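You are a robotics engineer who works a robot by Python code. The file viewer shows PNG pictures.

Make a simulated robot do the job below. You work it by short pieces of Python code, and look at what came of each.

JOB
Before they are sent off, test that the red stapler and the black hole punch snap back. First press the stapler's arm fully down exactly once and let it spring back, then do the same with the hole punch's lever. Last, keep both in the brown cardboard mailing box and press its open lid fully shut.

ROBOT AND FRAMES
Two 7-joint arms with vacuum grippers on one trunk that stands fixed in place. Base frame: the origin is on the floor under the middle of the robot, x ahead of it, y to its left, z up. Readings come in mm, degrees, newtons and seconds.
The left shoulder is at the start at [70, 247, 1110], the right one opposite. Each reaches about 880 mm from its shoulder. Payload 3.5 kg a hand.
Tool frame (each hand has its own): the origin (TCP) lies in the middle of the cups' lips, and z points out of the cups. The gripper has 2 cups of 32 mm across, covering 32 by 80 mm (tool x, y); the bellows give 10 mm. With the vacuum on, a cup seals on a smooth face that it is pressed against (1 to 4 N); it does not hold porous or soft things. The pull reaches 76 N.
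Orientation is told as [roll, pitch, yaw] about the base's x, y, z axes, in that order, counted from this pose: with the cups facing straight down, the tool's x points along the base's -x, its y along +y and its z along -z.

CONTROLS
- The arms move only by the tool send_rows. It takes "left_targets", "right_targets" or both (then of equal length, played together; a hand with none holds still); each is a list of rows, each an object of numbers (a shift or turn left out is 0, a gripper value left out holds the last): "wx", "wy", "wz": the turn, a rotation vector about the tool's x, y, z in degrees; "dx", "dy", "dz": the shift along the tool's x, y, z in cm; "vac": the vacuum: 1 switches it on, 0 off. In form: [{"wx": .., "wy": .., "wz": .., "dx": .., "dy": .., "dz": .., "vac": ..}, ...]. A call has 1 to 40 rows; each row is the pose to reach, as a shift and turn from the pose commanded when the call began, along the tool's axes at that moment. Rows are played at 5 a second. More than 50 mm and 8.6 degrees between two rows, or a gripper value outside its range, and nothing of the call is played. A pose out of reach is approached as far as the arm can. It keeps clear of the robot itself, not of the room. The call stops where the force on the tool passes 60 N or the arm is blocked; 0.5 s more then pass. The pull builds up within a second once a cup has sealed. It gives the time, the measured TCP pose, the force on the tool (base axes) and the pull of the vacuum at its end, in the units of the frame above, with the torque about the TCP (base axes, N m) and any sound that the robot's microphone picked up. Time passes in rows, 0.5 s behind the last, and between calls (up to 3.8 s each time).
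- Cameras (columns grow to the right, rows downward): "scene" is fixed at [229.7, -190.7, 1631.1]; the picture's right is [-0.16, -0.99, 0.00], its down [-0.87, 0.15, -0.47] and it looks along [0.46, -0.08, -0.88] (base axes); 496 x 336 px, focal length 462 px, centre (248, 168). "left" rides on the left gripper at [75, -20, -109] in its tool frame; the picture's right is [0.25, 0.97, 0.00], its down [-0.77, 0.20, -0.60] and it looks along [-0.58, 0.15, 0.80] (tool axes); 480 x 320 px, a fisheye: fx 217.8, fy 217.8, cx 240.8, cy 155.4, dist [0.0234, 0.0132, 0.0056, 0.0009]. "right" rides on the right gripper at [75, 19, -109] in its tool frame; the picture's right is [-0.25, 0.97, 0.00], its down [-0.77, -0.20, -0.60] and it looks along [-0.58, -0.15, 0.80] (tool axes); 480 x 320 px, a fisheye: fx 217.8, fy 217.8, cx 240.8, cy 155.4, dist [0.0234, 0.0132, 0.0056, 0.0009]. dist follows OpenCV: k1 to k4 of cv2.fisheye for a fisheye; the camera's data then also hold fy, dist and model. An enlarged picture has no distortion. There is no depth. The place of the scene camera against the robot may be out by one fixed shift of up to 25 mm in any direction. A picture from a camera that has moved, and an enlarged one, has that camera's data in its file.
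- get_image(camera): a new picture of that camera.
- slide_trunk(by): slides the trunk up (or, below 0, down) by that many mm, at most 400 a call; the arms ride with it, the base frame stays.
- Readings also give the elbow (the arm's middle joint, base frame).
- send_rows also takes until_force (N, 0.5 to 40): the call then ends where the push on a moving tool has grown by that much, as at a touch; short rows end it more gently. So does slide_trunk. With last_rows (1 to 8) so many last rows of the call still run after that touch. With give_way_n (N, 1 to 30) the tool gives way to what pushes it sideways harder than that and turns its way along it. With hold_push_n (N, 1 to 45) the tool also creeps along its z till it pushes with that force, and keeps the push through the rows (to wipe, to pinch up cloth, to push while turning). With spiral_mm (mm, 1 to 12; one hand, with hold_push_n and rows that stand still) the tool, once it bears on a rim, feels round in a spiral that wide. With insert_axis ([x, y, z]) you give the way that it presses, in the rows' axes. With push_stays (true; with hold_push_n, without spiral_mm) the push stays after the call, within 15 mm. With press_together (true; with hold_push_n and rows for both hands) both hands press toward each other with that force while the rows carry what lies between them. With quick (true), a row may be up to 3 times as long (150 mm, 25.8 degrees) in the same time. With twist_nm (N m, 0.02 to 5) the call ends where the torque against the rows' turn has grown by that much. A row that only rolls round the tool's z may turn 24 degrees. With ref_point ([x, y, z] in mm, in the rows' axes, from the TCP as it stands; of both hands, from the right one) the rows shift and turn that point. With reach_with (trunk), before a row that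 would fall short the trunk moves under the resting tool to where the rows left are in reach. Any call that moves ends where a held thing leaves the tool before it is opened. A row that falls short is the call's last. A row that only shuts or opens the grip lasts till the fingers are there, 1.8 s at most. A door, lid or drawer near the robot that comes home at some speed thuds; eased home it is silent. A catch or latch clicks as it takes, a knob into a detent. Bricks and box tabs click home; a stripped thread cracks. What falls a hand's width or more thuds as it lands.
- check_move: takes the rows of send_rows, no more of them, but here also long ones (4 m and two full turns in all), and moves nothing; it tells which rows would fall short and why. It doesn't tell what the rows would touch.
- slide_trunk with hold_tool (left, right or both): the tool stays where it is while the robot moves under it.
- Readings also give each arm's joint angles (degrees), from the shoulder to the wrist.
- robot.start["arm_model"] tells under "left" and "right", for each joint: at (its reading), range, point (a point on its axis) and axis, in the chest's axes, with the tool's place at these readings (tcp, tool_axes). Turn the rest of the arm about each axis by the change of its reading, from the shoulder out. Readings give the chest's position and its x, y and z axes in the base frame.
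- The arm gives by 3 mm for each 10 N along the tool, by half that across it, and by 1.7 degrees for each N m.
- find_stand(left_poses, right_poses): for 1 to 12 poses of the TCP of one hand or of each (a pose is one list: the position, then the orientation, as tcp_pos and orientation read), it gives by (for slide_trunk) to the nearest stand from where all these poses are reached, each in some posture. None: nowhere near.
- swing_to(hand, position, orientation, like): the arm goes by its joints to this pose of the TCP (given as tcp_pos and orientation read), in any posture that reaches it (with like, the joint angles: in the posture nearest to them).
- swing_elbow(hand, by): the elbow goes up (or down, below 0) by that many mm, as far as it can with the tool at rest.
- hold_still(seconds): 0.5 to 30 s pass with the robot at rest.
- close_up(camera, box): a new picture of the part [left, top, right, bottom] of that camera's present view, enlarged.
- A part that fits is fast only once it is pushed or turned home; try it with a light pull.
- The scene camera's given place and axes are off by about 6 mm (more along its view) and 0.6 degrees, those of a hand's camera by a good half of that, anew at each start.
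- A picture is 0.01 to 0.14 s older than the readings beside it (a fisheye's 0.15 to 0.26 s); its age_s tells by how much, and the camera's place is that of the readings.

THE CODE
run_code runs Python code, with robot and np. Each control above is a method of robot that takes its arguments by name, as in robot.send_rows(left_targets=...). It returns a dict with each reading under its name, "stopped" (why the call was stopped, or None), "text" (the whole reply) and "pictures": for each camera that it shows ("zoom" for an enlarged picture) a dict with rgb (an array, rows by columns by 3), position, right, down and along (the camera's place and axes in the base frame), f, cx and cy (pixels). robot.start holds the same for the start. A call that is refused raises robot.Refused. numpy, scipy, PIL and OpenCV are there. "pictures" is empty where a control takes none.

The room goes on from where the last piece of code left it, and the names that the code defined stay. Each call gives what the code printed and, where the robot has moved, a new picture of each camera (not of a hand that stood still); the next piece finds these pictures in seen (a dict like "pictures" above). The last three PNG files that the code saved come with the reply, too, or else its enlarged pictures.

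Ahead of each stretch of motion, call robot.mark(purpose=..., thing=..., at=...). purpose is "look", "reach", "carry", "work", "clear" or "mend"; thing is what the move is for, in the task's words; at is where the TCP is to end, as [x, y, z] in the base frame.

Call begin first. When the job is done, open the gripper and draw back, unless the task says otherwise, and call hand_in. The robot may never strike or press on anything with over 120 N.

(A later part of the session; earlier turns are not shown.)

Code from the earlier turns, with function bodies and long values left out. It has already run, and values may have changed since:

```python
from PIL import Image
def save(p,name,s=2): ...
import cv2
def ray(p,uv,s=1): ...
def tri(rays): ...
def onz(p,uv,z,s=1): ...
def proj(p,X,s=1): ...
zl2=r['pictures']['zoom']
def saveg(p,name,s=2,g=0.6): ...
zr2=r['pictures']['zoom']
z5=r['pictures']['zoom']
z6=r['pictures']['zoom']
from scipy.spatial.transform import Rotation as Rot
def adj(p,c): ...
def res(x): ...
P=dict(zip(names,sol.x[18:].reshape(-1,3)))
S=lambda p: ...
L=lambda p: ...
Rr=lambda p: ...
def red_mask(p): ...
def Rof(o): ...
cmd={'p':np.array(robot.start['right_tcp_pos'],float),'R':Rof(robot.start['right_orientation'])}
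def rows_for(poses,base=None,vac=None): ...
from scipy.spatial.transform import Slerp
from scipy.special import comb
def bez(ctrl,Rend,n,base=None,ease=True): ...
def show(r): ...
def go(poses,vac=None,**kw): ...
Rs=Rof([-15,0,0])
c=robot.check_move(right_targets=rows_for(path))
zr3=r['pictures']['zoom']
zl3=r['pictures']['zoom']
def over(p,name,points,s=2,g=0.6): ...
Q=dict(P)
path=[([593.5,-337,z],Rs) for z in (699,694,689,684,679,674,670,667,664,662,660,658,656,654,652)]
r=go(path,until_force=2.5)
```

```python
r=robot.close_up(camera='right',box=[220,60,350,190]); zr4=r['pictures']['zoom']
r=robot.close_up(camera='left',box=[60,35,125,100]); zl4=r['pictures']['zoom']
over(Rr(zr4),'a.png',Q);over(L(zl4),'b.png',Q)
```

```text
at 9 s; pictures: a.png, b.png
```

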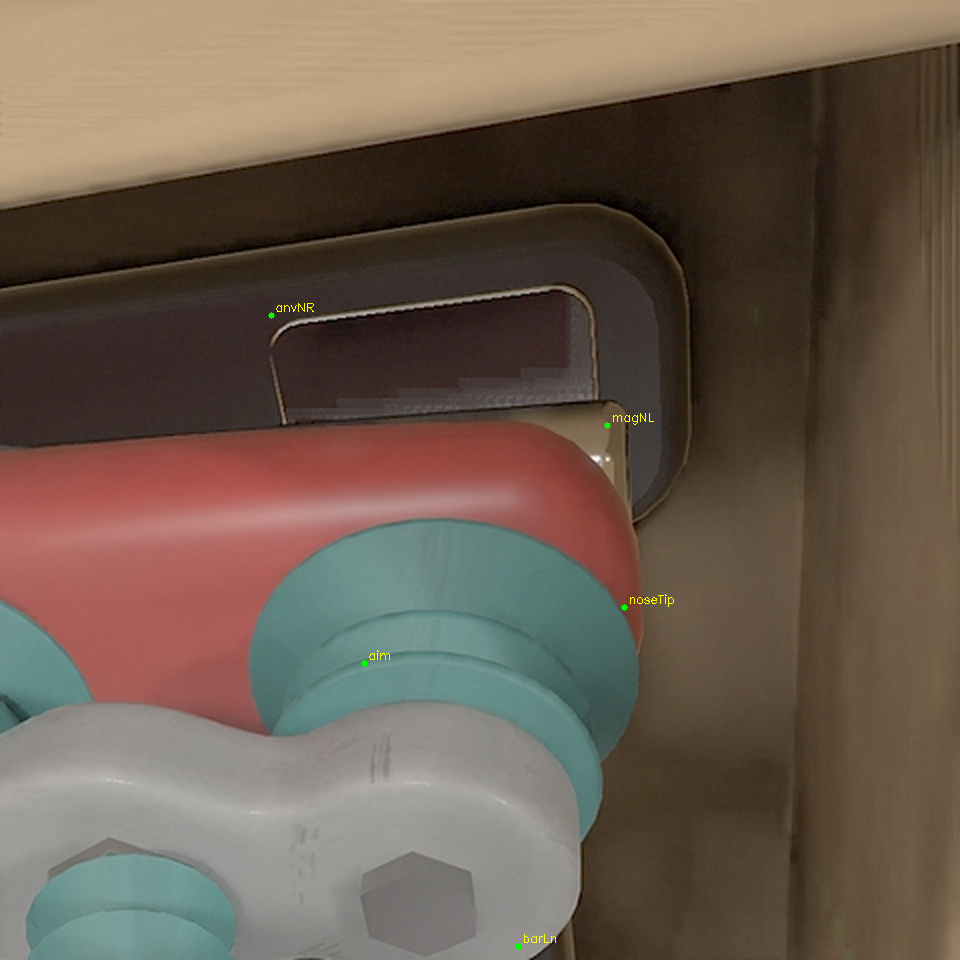

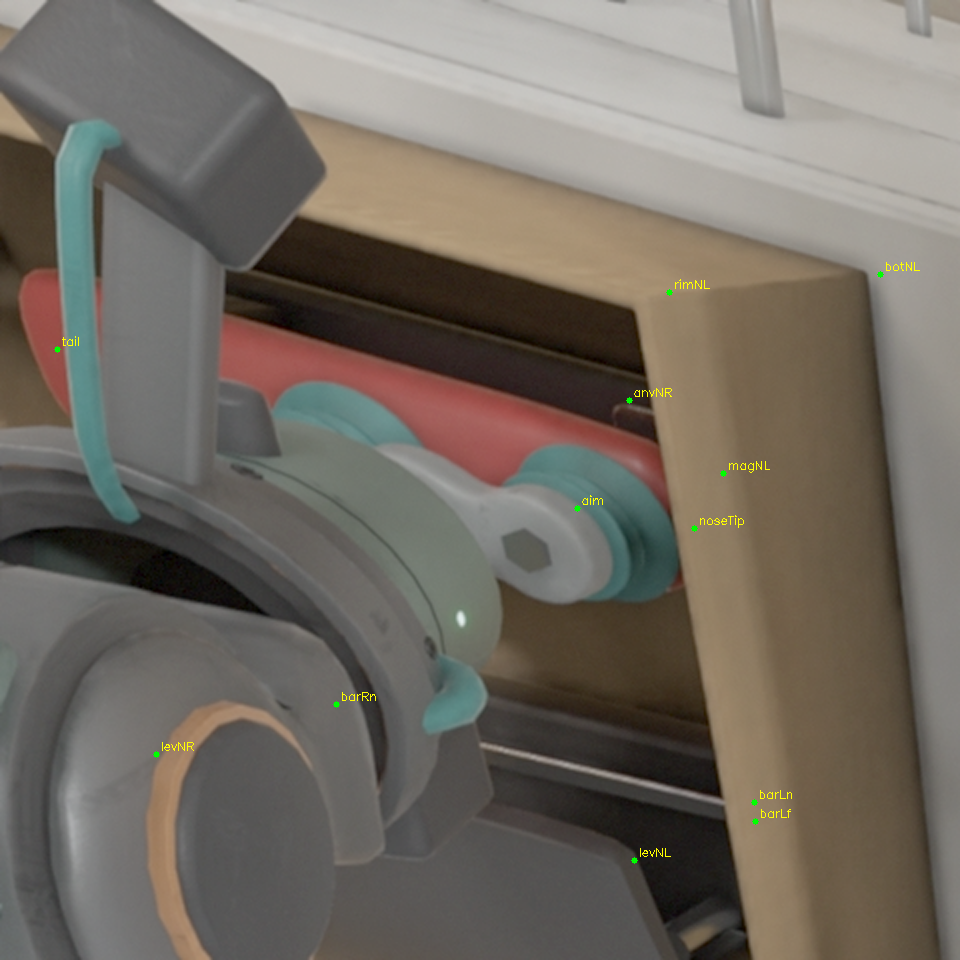

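```python
def circ_over(p,name,tcp,R,circs,s=2,g=0.6):
    a=(255*(p['rgb']/255.)**g).astype(np.uint8)
    a=cv2.resize(a,None,fx=s,fy=s,interpolation=cv2.INTER_CUBIC)
    cols=[(0,255,0),(255,0,0),(0,0,255),(255,255,0),(255,0,255),(0,255,255),(255,128,0)]
    for i,(cx,cy,cz,rad) in enumerate(circs):
        pp=[proj(p,np.array(tcp)+R@np.array([cx+rad*np.cos(t),cy+rad*np.sin(t),cz]),s) for t in np.linspace(0,2*np.pi,60)]
        cv2.polylines(a,[np.array(pp).astype(np.int32)],True,cols[i%7],1)
    Image.fromarray(a).save(name)
circs=[(0,24,0,16),(0,24,-28,12),(0,0,-55,30),(0,0,-85,30),(0,0,-90,42),(0,0,-115,42)]
circ_over(L(zl4),'a.png',[593.4,-339,655.2],Rs,circs)
circ_over(S(z5),'b.png',[529.4,-12.4,1129.2],Rof([0,0,0]),[(0,-24,0,16),(0,-24,-28,12)]+circs[2:])
circ_over(S(z6),'c.png',[345.3,-465.1,997.3],Rof([0,0,0]),circs)
```

```text
at 9 s; pictures: a.png, b.png, c.png
```

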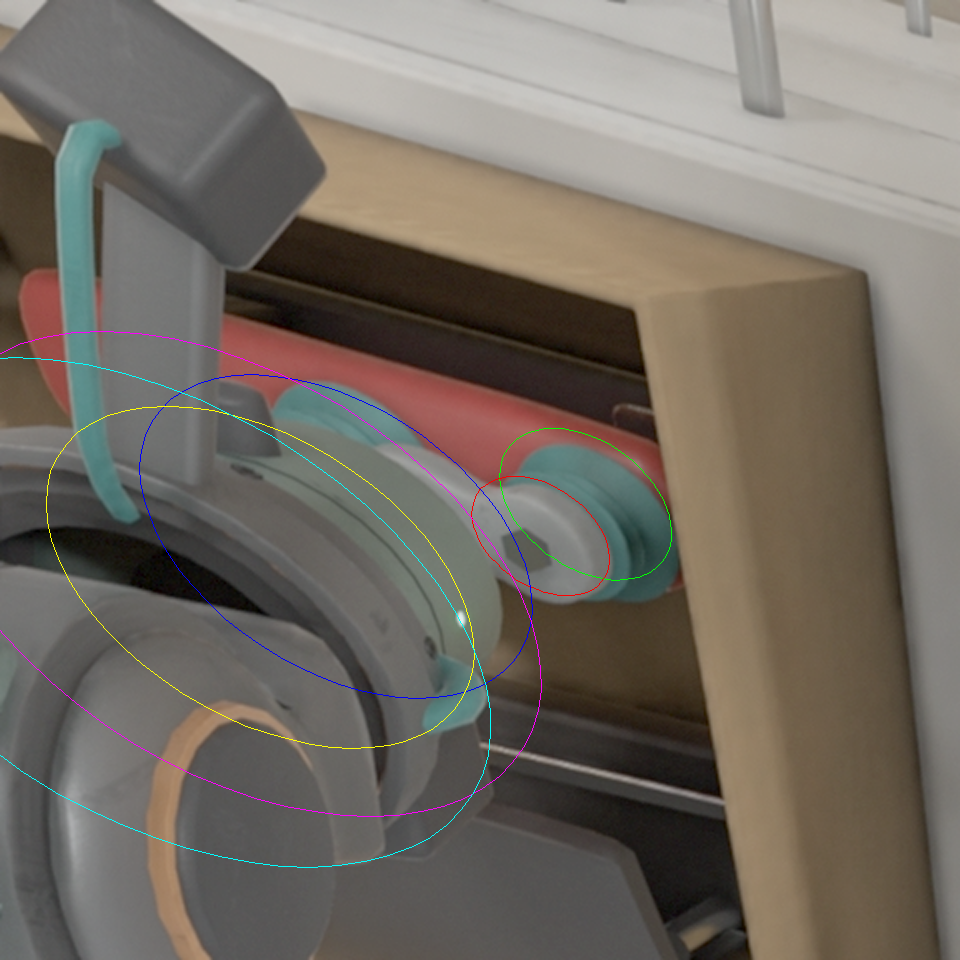

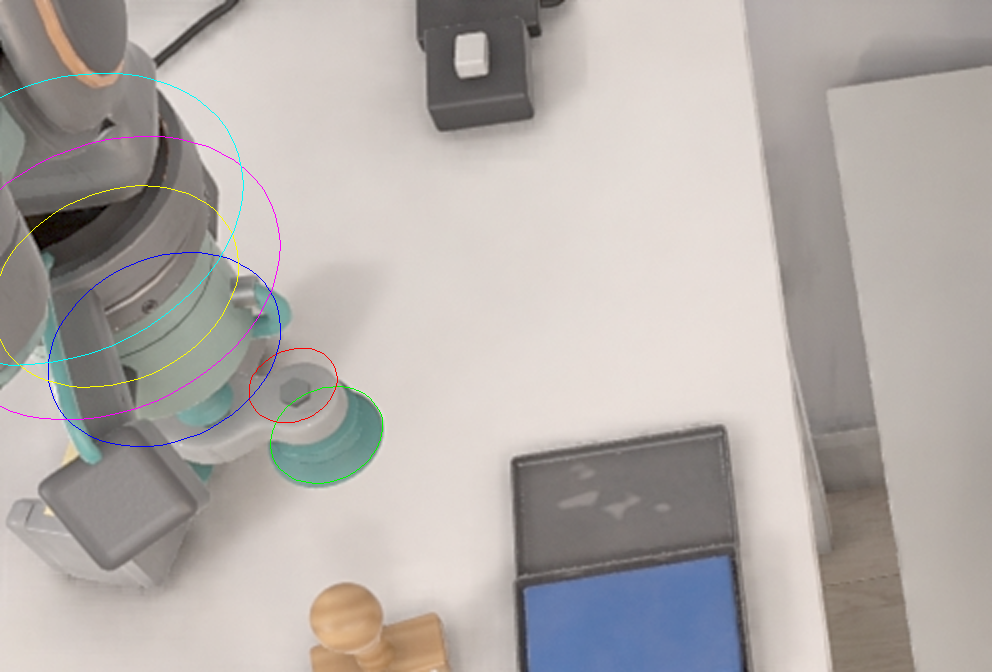

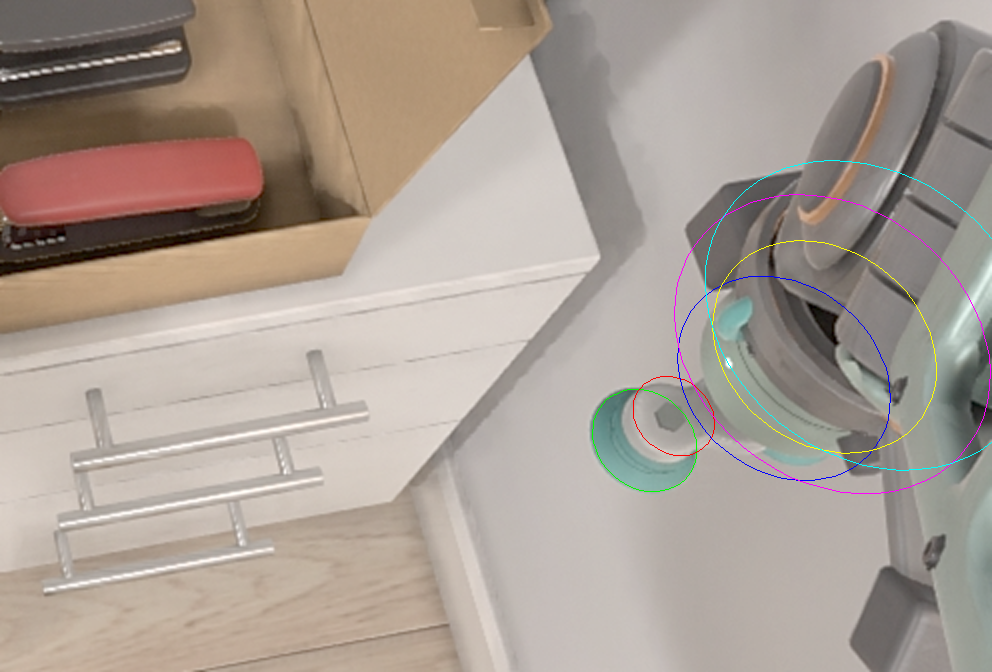

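```python
robot.mark(purpose='work',thing="red stapler's arm",at=[593,-333.5,626])
zs=[651,647,643,640,637,635,633,631,629,627,625,623,621]
path=[([593,np.interp(z,[630,655],[-333.5,-336.8]),z],Rs) for z in zs]
r=go(path,until_force=22)
z=robot.close_up(camera='right',box=[220,60,350,190])['pictures']['zoom']; zr5=z
over(Rr(z),'a.png',Q)
```

```text
{'stopped': "stopped in row 11 (right hand): the force on the tool changed by as much as was asked; the commanded pose now lies on the row's line, as far along as the tool got", 'clock': 11.8, 'right_tcp_pos': [593.9, -332.5, 638.8], 'right_orientation': [-14.9, -0.2, -0.1], 'right_ft_force': [0.3, -1.0, 6.5], 'right_ft_torque': [0.08, 0.0, 0.0], 'right_pull': 0.2, 'right_joint angles': [118.8, -5.3, -11.3, 88.5, 2.7, -30.8, -2.1], 'right_elbow': [395.2, -218.8, 1084.2], "right joints allow a turn about the tool's z of": [210.0, -190.0], 'chest position': [-0.9, -0.3, 939.9]}
at 12 s; pictures: scene, right, a.png
```

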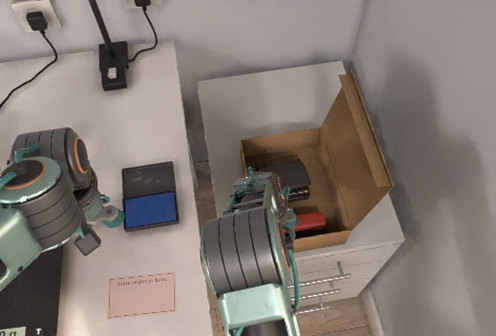

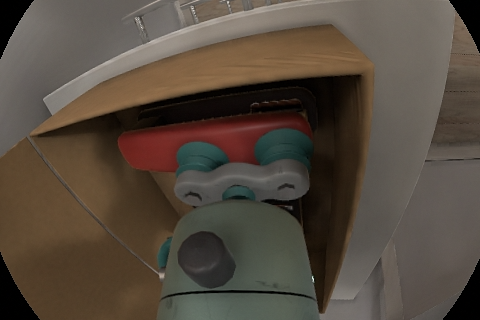

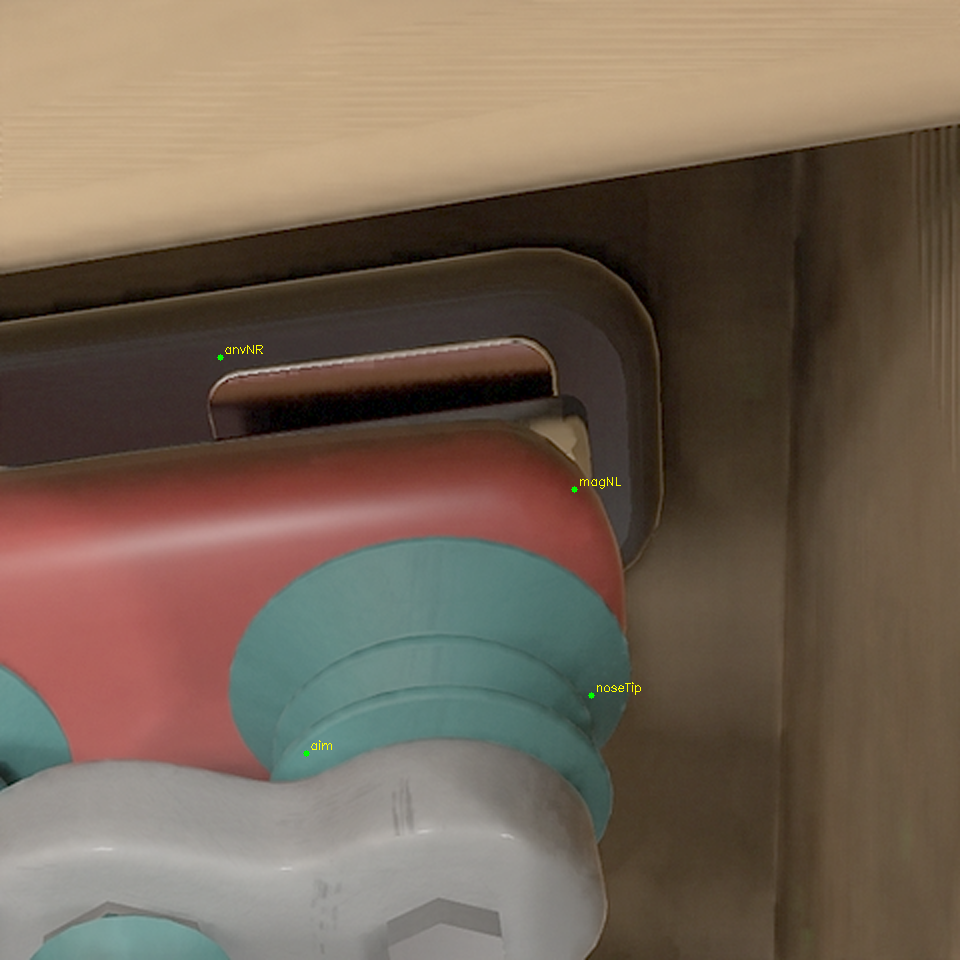

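```python
def onx(p,uv,x,s=1):
    o,d=ray(p,uv,s); return o+d*(x-o[0])/d[0]
print('mag rest',tri([ray(Rr(zr3),(686,511),2),ray(Rr(zr2),(569,171),2),ray(L(zl2),(744,337),2)]))
for p,uv in((zr3,(686,511)),(zr4,(612,400)),(zr5,(568,394))): print(onx(Rr(p),uv,583.7,2).round(1), p['position'])
print('anvil',tri([ray(Rr(zr3),(668,452),2),ray(Rr(zr4),(580,292),2),ray(Rr(zr5),(540,345),2)]))
for p,uv in((zr3,(600,461)),(zr4,(430,303)),(zr5,(380,353))): print(onz(Rr(p),uv,606.5,2).round(1))
for p,t in((zr3,[594.7,-337.9,704.4]),(zr4,[592.4,-336.8,655.2]),(zr5,[593.9,-332.5,638.8])): print(Rs.T@(p['position']-t))
z=robot.close_up(camera='right',box=[110,60,330,200])['pictures']['zoom']; zr5b=z
saveg(z,'a.png',g=0.5)
```

```text
mag rest (array([ 583.47694411, -293.32439729,  633.90082721]), [1.0, 1.0, 0.3])
[ 583.7 -293.3  636.2] [ 519.9 -290.2  805.2]
[ 583.7 -292.8  627.5] [ 518.7 -289.   754.3]
[ 583.7 -294.3  615.2] [ 520.9 -286.4  739.2]
anvil (array([ 578.66691822, -296.25085434,  614.29434913]), [0.5, 0.7, 0.3])
[ 580.5 -311.6  606.5]
[ 580.6 -311.5  606.5]
[ 581.3 -312.5  606.5]
[  74.8          19.98570217 -109.71099174]
[  73.7          20.52228713 -108.09479974]
[  73.           18.54374846 -108.91051094]
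at 12 s; pictures: a.png
```

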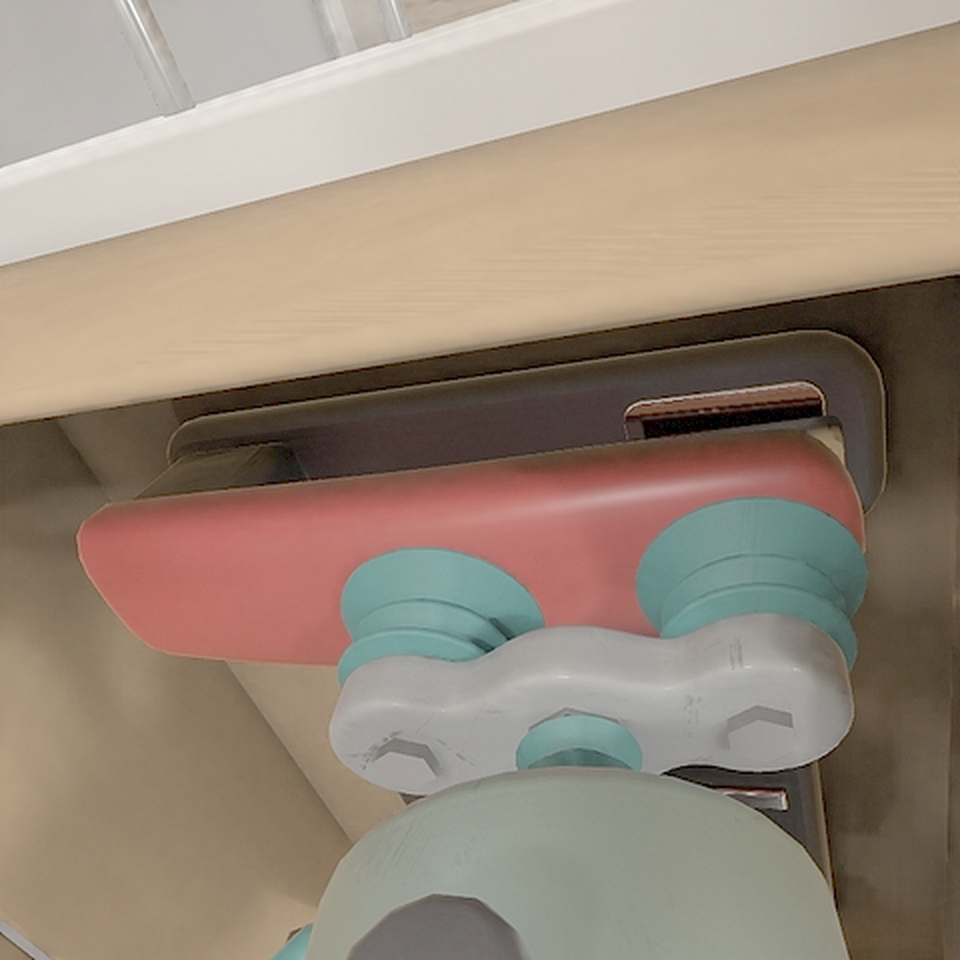

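```python
robot.mark(purpose='work',thing="red stapler's arm",at=[593.5,-334.5,622.5])
zs=[635,632,629,626.5,624.5,622.5]
path=[([593.5,np.interp(z,[622,639],[-334.8,-332.7]),z],Rs) for z in zs]
r=go(path)
print([l for l in r['text'].split('\n') if not l.startswith(('left','right','chest','trunk'))])
z=robot.close_up(camera='right',box=[220,60,350,190])['pictures']['zoom']; zr6=z
over(Rr(z),'a.png',Q)
```

```text
{'stopped': None, 'clock': 13.3, 'right_tcp_pos': [593.8, -334.1, 637.4], 'right_orientation': [-14.9, -0.8, -0.1], 'right_ft_force': [-0.5, 1.9, 39.5], 'right_ft_torque': [0.28, 0.02, 0.02], 'right_pull': 0.1, 'right_joint angles': [118.2, -5.1, -11.3, 88.0, 2.8, -30.1, -2.1], 'right_elbow': [398.0, -216.3, 1081.1], "right joints allow a turn about the tool's z of": [210.0, -190.0], 'chest position': [-5.9, 1.0, 940.2]}
['clock: 13.3']
at 13 s; pictures: scene, a.png
```

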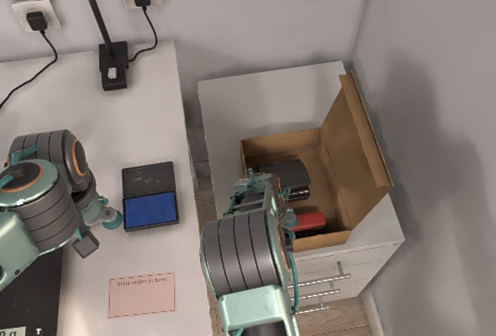

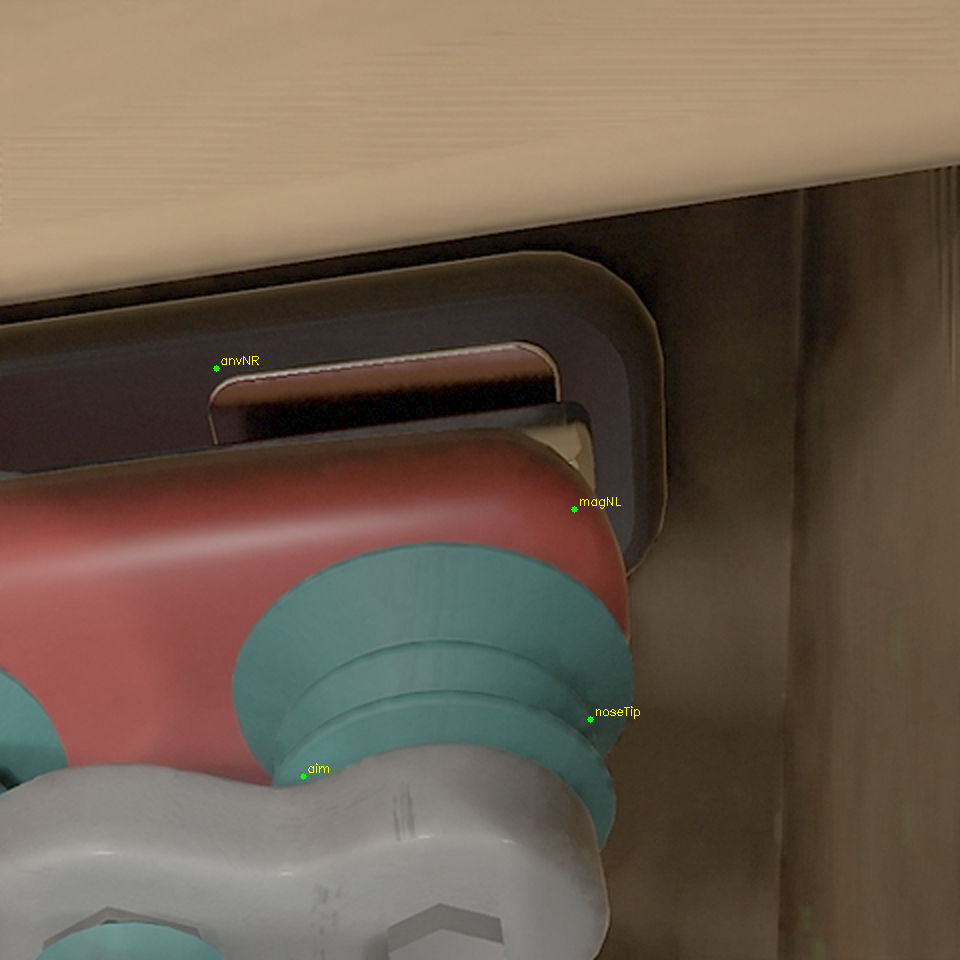

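```python
z=robot.close_up(camera='right',box=[270,85,320,135])['pictures']['zoom']; saveg(z,'a.png',g=0.5)
z=robot.close_up(camera='scene',box=[275,200,345,248])['pictures']['zoom']; saveg(z,'b.png',g=0.5)
z=robot.close_up(camera='right',box=[110,60,330,200])['pictures']['zoom']; saveg(z,'c.png',g=0.5)
```

```text
at 13 s; pictures: a.png, b.png, c.png
```

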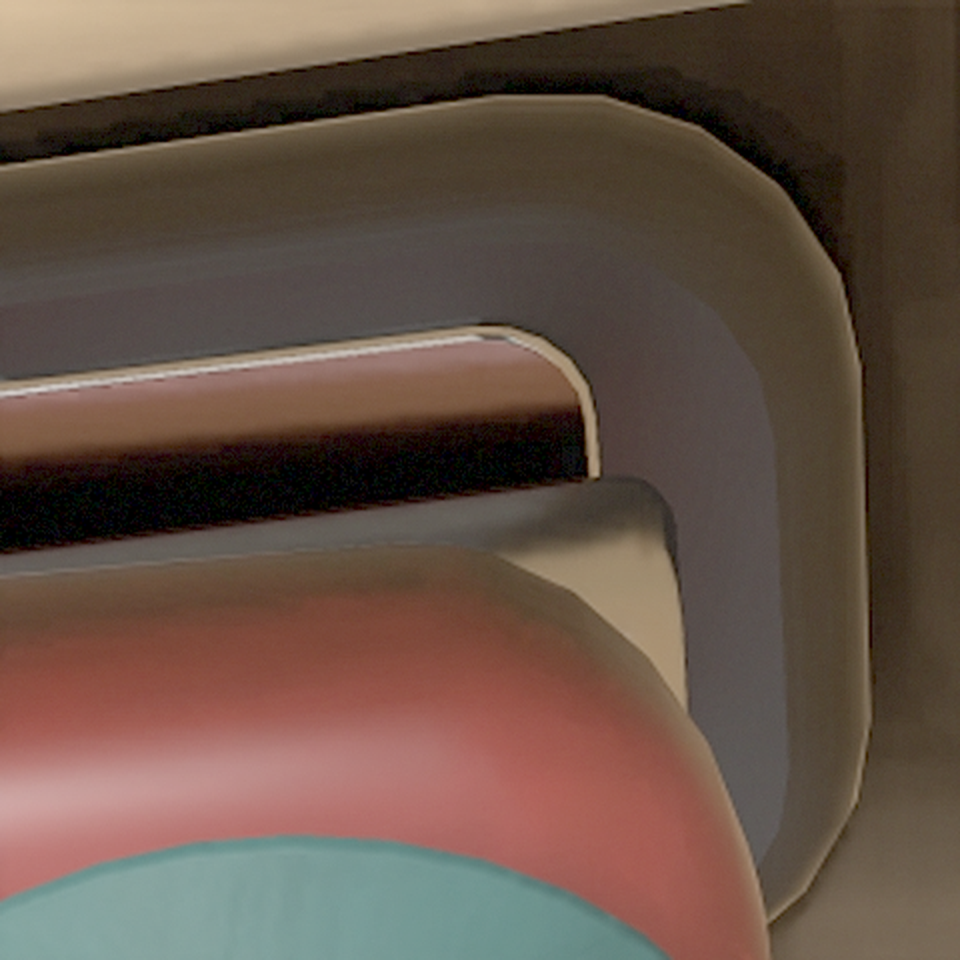

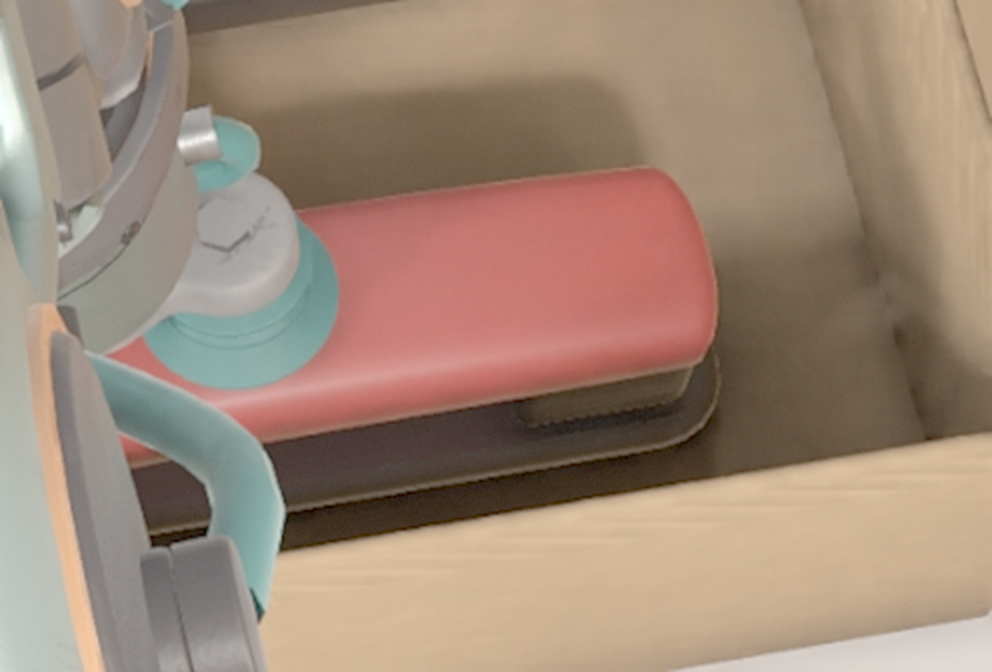

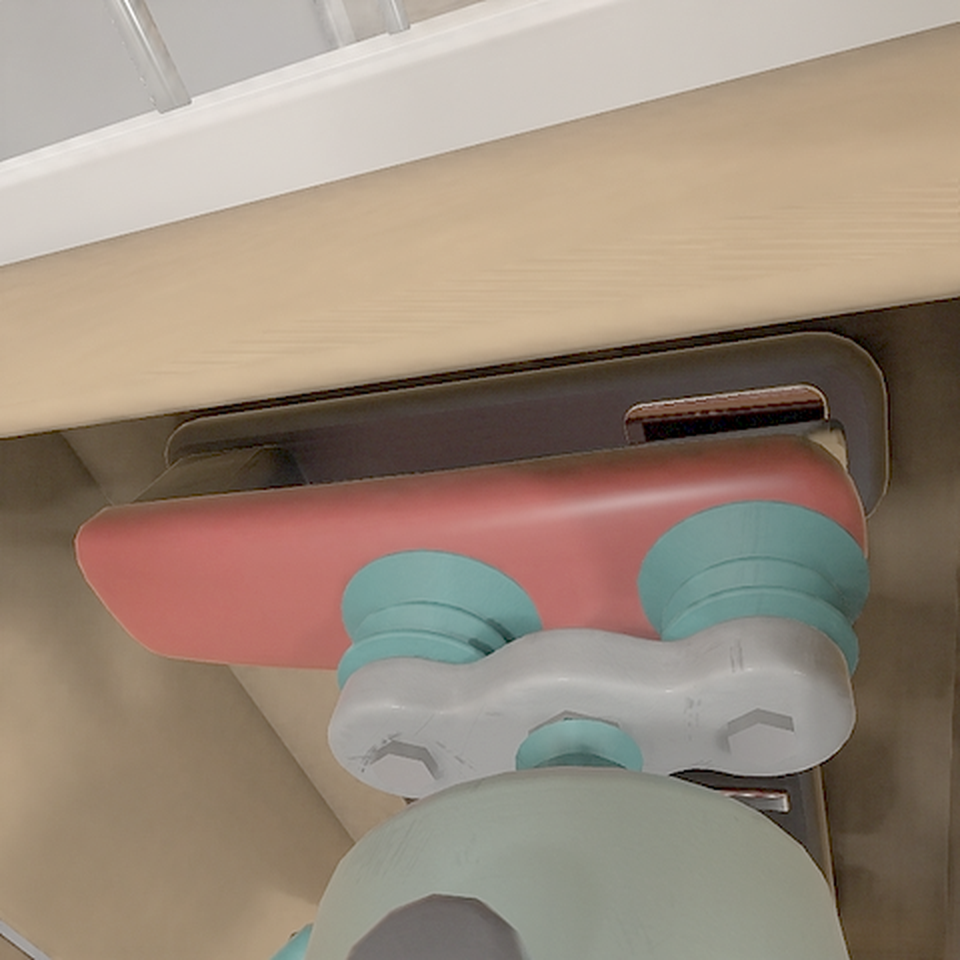

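```python
def ony(p,uv,y,s=1):
    o,d=ray(p,uv,s); return o+d*(y-o[1])/d[1]
for uv in [(664,647),(674,700),(686,745),(703,790),(728,835)]: print(ony(L(zl2),uv,-309,2).round(1))
for uv in [(294,558),(315,618),(345,683),(378,730),(408,762)]: print(ony(L(zl2),uv,-415.5,2).round(1))
Rv=Rof([0,0,0])
robot.mark(purpose='clear',thing="red stapler's arm",at=[594,-337,682])
path=[([593.5,-334,630],Rs),([593.5,-333.5,641],Rs),([593.5,-335.5,654],Rs),([593.5,-337,668],Rs),([595,-338,682],Rs)]
r=go(path)
robot.mark(purpose='reach',thing="black hole punch's lever",at=[681,-362,690])
path=bez([[600,-340,712],[672,-360,715],[681,-362,690]],Rv,6)
r=go(path)
z=robot.close_up(camera='right',box=[130,0,350,200])['pictures']['zoom']; zr7=z
over(Rr(z),'a.png',Q)
z=robot.close_up(camera='left',box=[40,25,140,135])['pictures']['zoom']; zl7=z
over(L(z),'b.png',Q)
```

```text
[ 670.8 -309.   667.9]
[ 688.4 -309.   664.7]
[ 704.8 -309.   659.6]
[ 723.1 -309.   650.7]
[ 744.8 -309.   635.4]
[ 671.6 -415.5  668.5]
[ 690.3 -415.5  664.7]
[ 712.7 -415.5  657. ]
[ 731.7 -415.5  645.5]
[ 746.6 -415.5  633.2]
{'stopped': None, 'clock': 14.7, 'right_tcp_pos': [593.2, -338.6, 681.4], 'right_orientation': [-15.0, 0.0, -0.2], 'right_ft_force': [0.2, -0.2, 0.5], 'right_ft_torque': [0.02, 0.02, 0.02], 'right_pull': 0.0, 'right_joint angles': [124.1, -5.4, -12.1, 90.3, 2.3, -33.9, -3.6], 'right_elbow': [380.7, -219.0, 1115.1], "right joints allow a turn about the tool's z of": [210.0, -170.0], 'chest position': [-0.3, 0.6, 940.2]}
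{'stopped': None, 'clock': 16.3, 'right_tcp_pos': [679.4, -362.3, 687.3], 'right_orientation': [-0.2, 0.5, 0.2], 'right_ft_force': [-0.2, -0.8, -0.6], 'right_ft_torque': [0.01, 0.0, 0.01], 'right_pull': 0.0, 'right_joint angles': [114.3, 8.5, -7.9, 61.9, -5.7, -52.4, -6.6], 'right_elbow': [405.0, -303.5, 1059.0], "right joints allow a turn about the tool's z of": [250.0, -230.0], 'chest position': [0.1, 0.2, 940.3]}
at 16 s; pictures: scene, right, left, a.png, b.png
```

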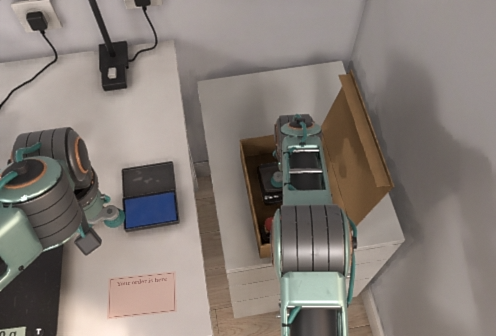

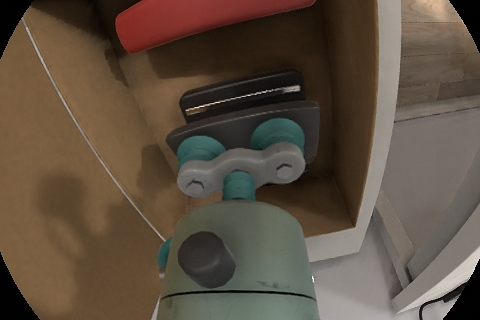

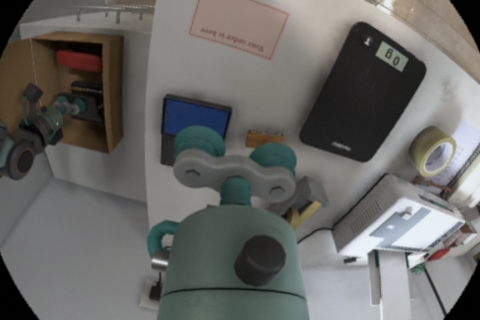

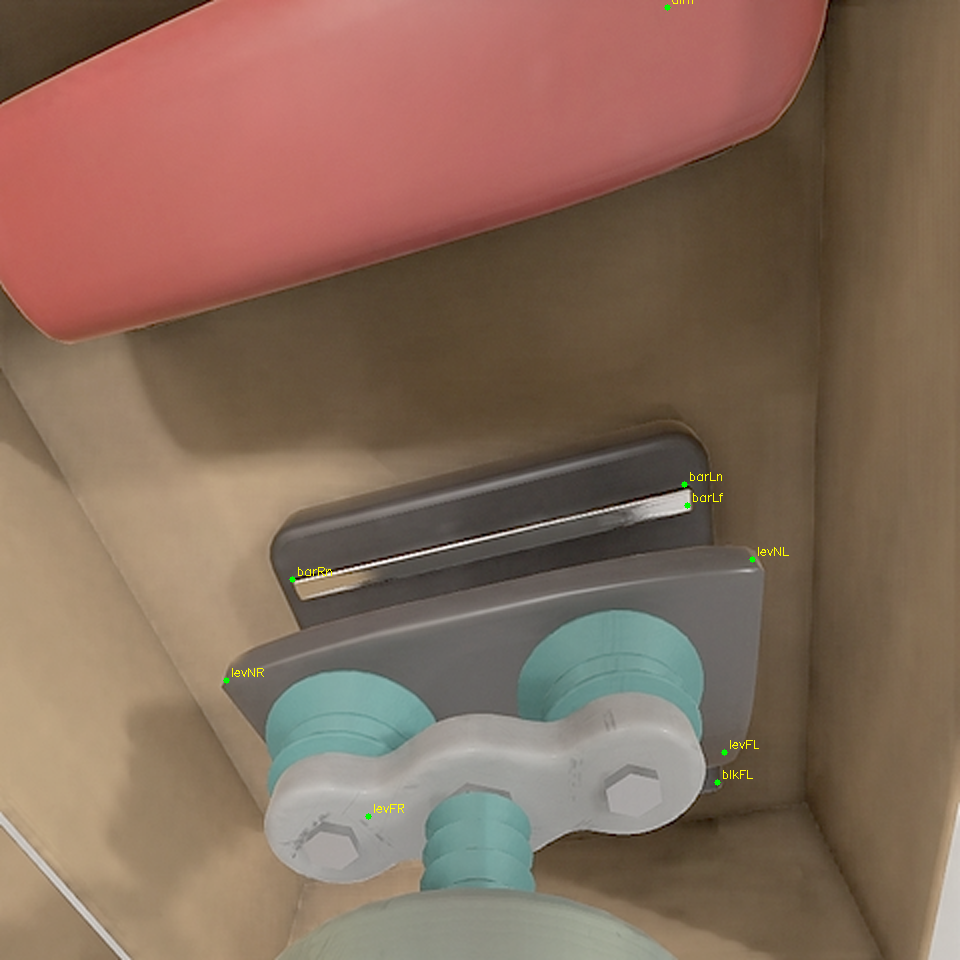

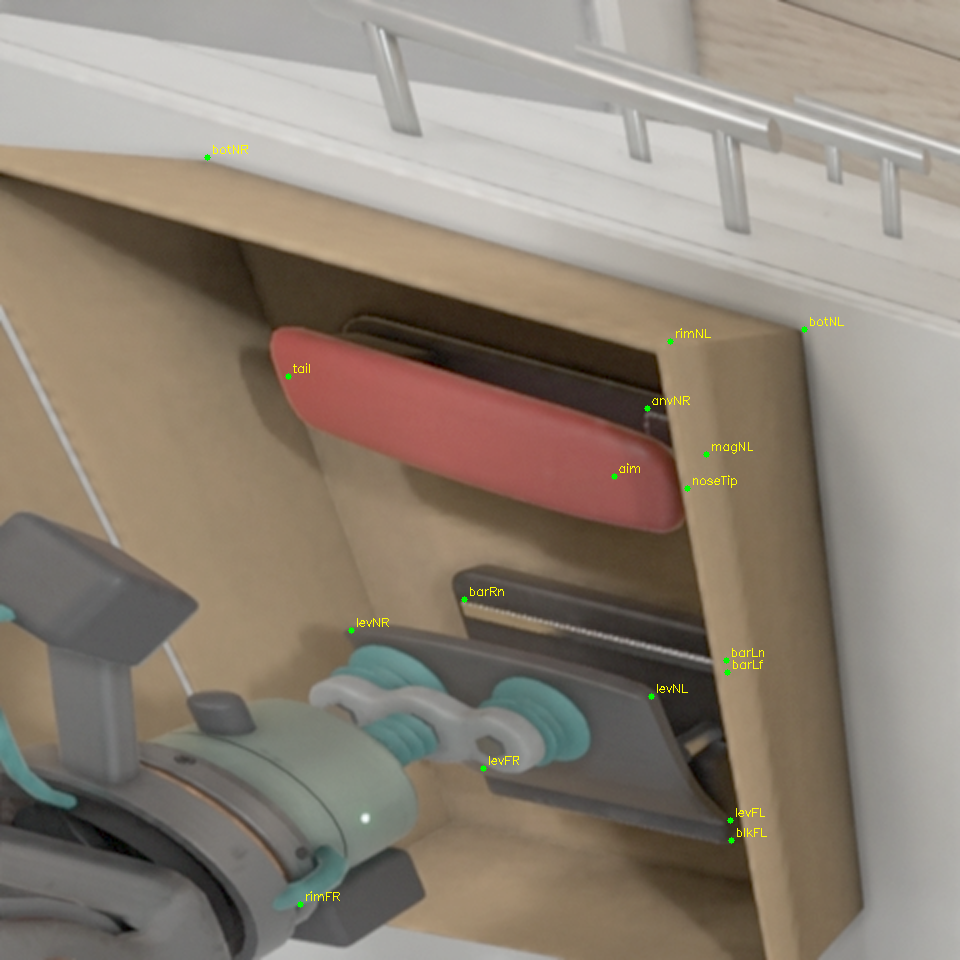

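```python
cmd['p']=np.array(r['right_tcp_pos'],float); cmd['R']=Rof(r['right_orientation'])
robot.mark(purpose='work',thing="black hole punch's lever",at=[675,-362,625])
xz=[(682,681),(684,673),(684,665),(683.5,657),(681.5,650),(679.5,644),(678,638),(676.5,633),(675.5,628.5),(675,625)]
r=go([([x,-362,z],Rv) for x,z in xz])
print([l for l in r['text'].split('\n') if not l.startswith(('left','right','chest','trunk'))])
z=robot.close_up(camera='right',box=[130,20,350,220])['pictures']['zoom']; zr8=z
over(Rr(z),'a.png',Q)
z=robot.close_up(camera='left',box=[55,70,120,135])['pictures']['zoom']; zl8=z
over(L(z),'b.png',Q)
```

```text
{'stopped': None, 'clock': 18.6, 'right_tcp_pos': [677.4, -362.6, 646.0], 'right_orientation': [0.0, -1.2, 0.1], 'right_ft_force': [-2.8, -2.4, 37.8], 'right_ft_torque': [0.06, -0.02, 0.02], 'right_pull': 0.1, 'right_joint angles': [109.6, 9.2, -7.1, 61.0, -5.9, -47.3, -6.7], 'right_elbow': [409.7, -306.4, 1028.1], "right joints allow a turn about the tool's z of": [260.0, -240.0], 'chest position': [-3.9, 2.1, 939.6]}
['clock: 18.6', 'heard: thud']
at 19 s; pictures: scene, right, left, a.png, b.png
```

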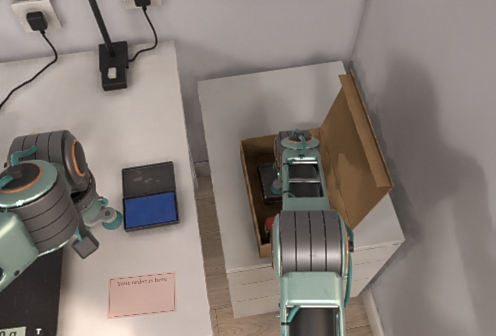

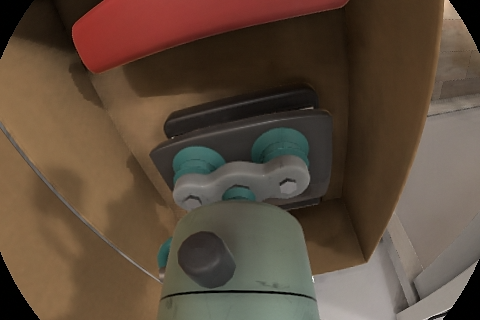

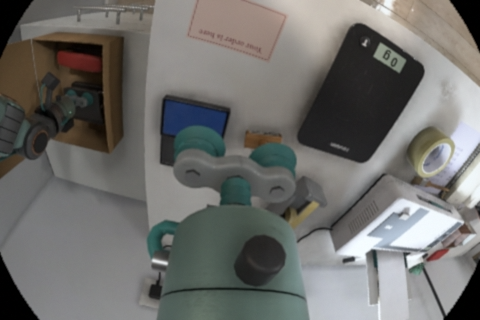

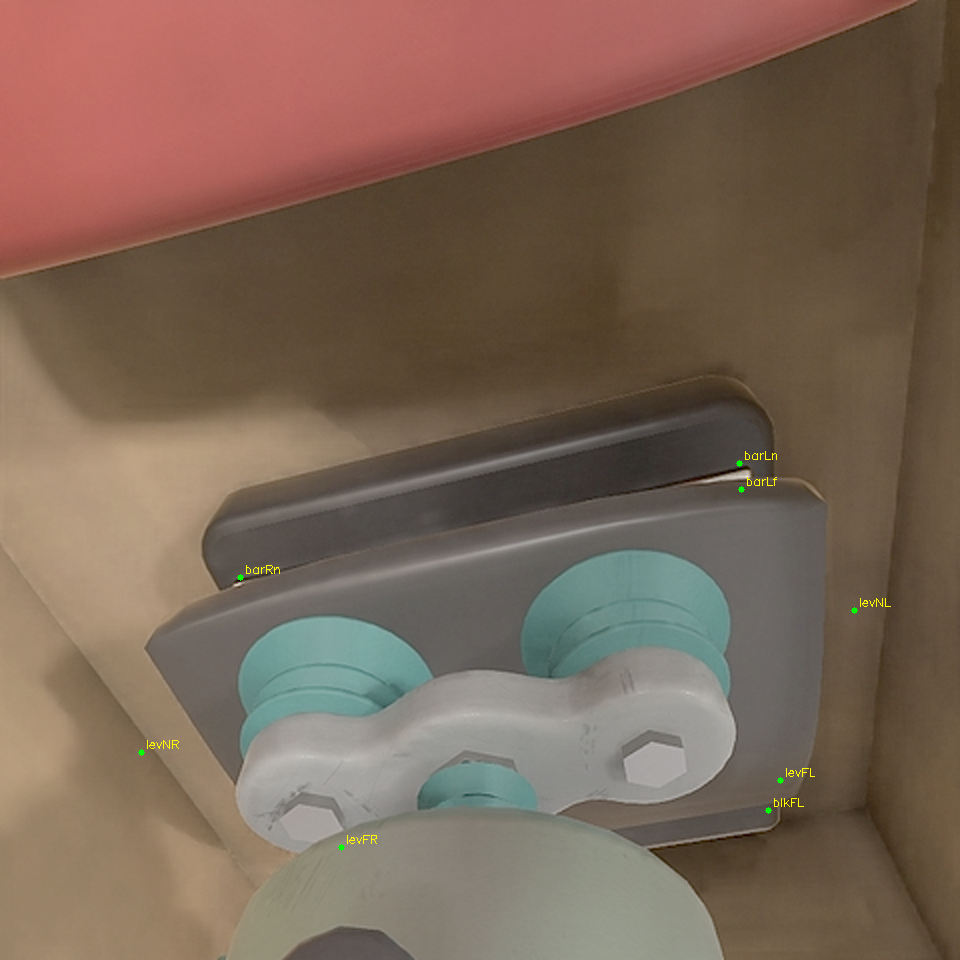

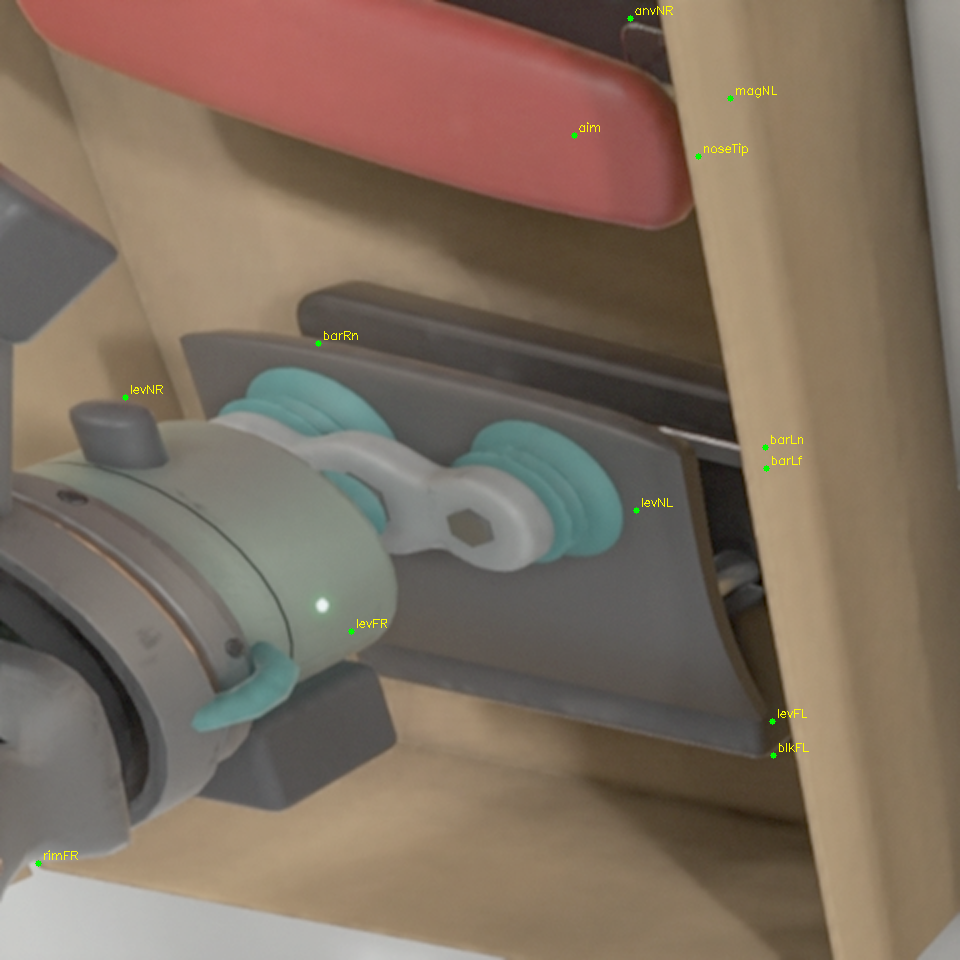

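```python
za=robot.close_up(camera='right',box=[285,75,345,135])['pictures']['zoom']
robot.mark(purpose='work',thing="black hole punch's lever",at=[675,-362,621])
r=go([([675,-362,623],Rv),([675,-362,621],Rv)])
print([l for l in r['text'].split('\n') if not l.startswith(('left','right','chest','trunk'))])
zb=robot.close_up(camera='right',box=[285,75,345,135])['pictures']['zoom']
saveg(za,'a.png',g=0.5);saveg(zb,'b.png',g=0.5)
print(ony(Rr(zr8),(825,503),-308,2), ony(L(zl8),(680,450),-309,2))
```

```text
{'stopped': None, 'clock': 19.2, 'right_tcp_pos': [677.5, -362.5, 645.9], 'right_orientation': [0.0, -1.3, 0.1], 'right_ft_force': [-3.4, -0.7, 45.8], 'right_ft_torque': [0.04, -0.07, 0.0], 'right_pull': 0.1, 'right_joint angles': [109.4, 9.2, -7.1, 60.7, -5.9, -47.3, -6.7], 'right_elbow': [411.7, -306.9, 1028.4], "right joints allow a turn about the tool's z of": [260.0, -240.0], 'chest position': [-5.2, 2.3, 940.7]}
['clock: 19.2']
[ 662.10865941 -308.          654.56863846] [ 662.52220932 -309.          649.66959179]
at 19 s; pictures: scene, a.png, b.png
```

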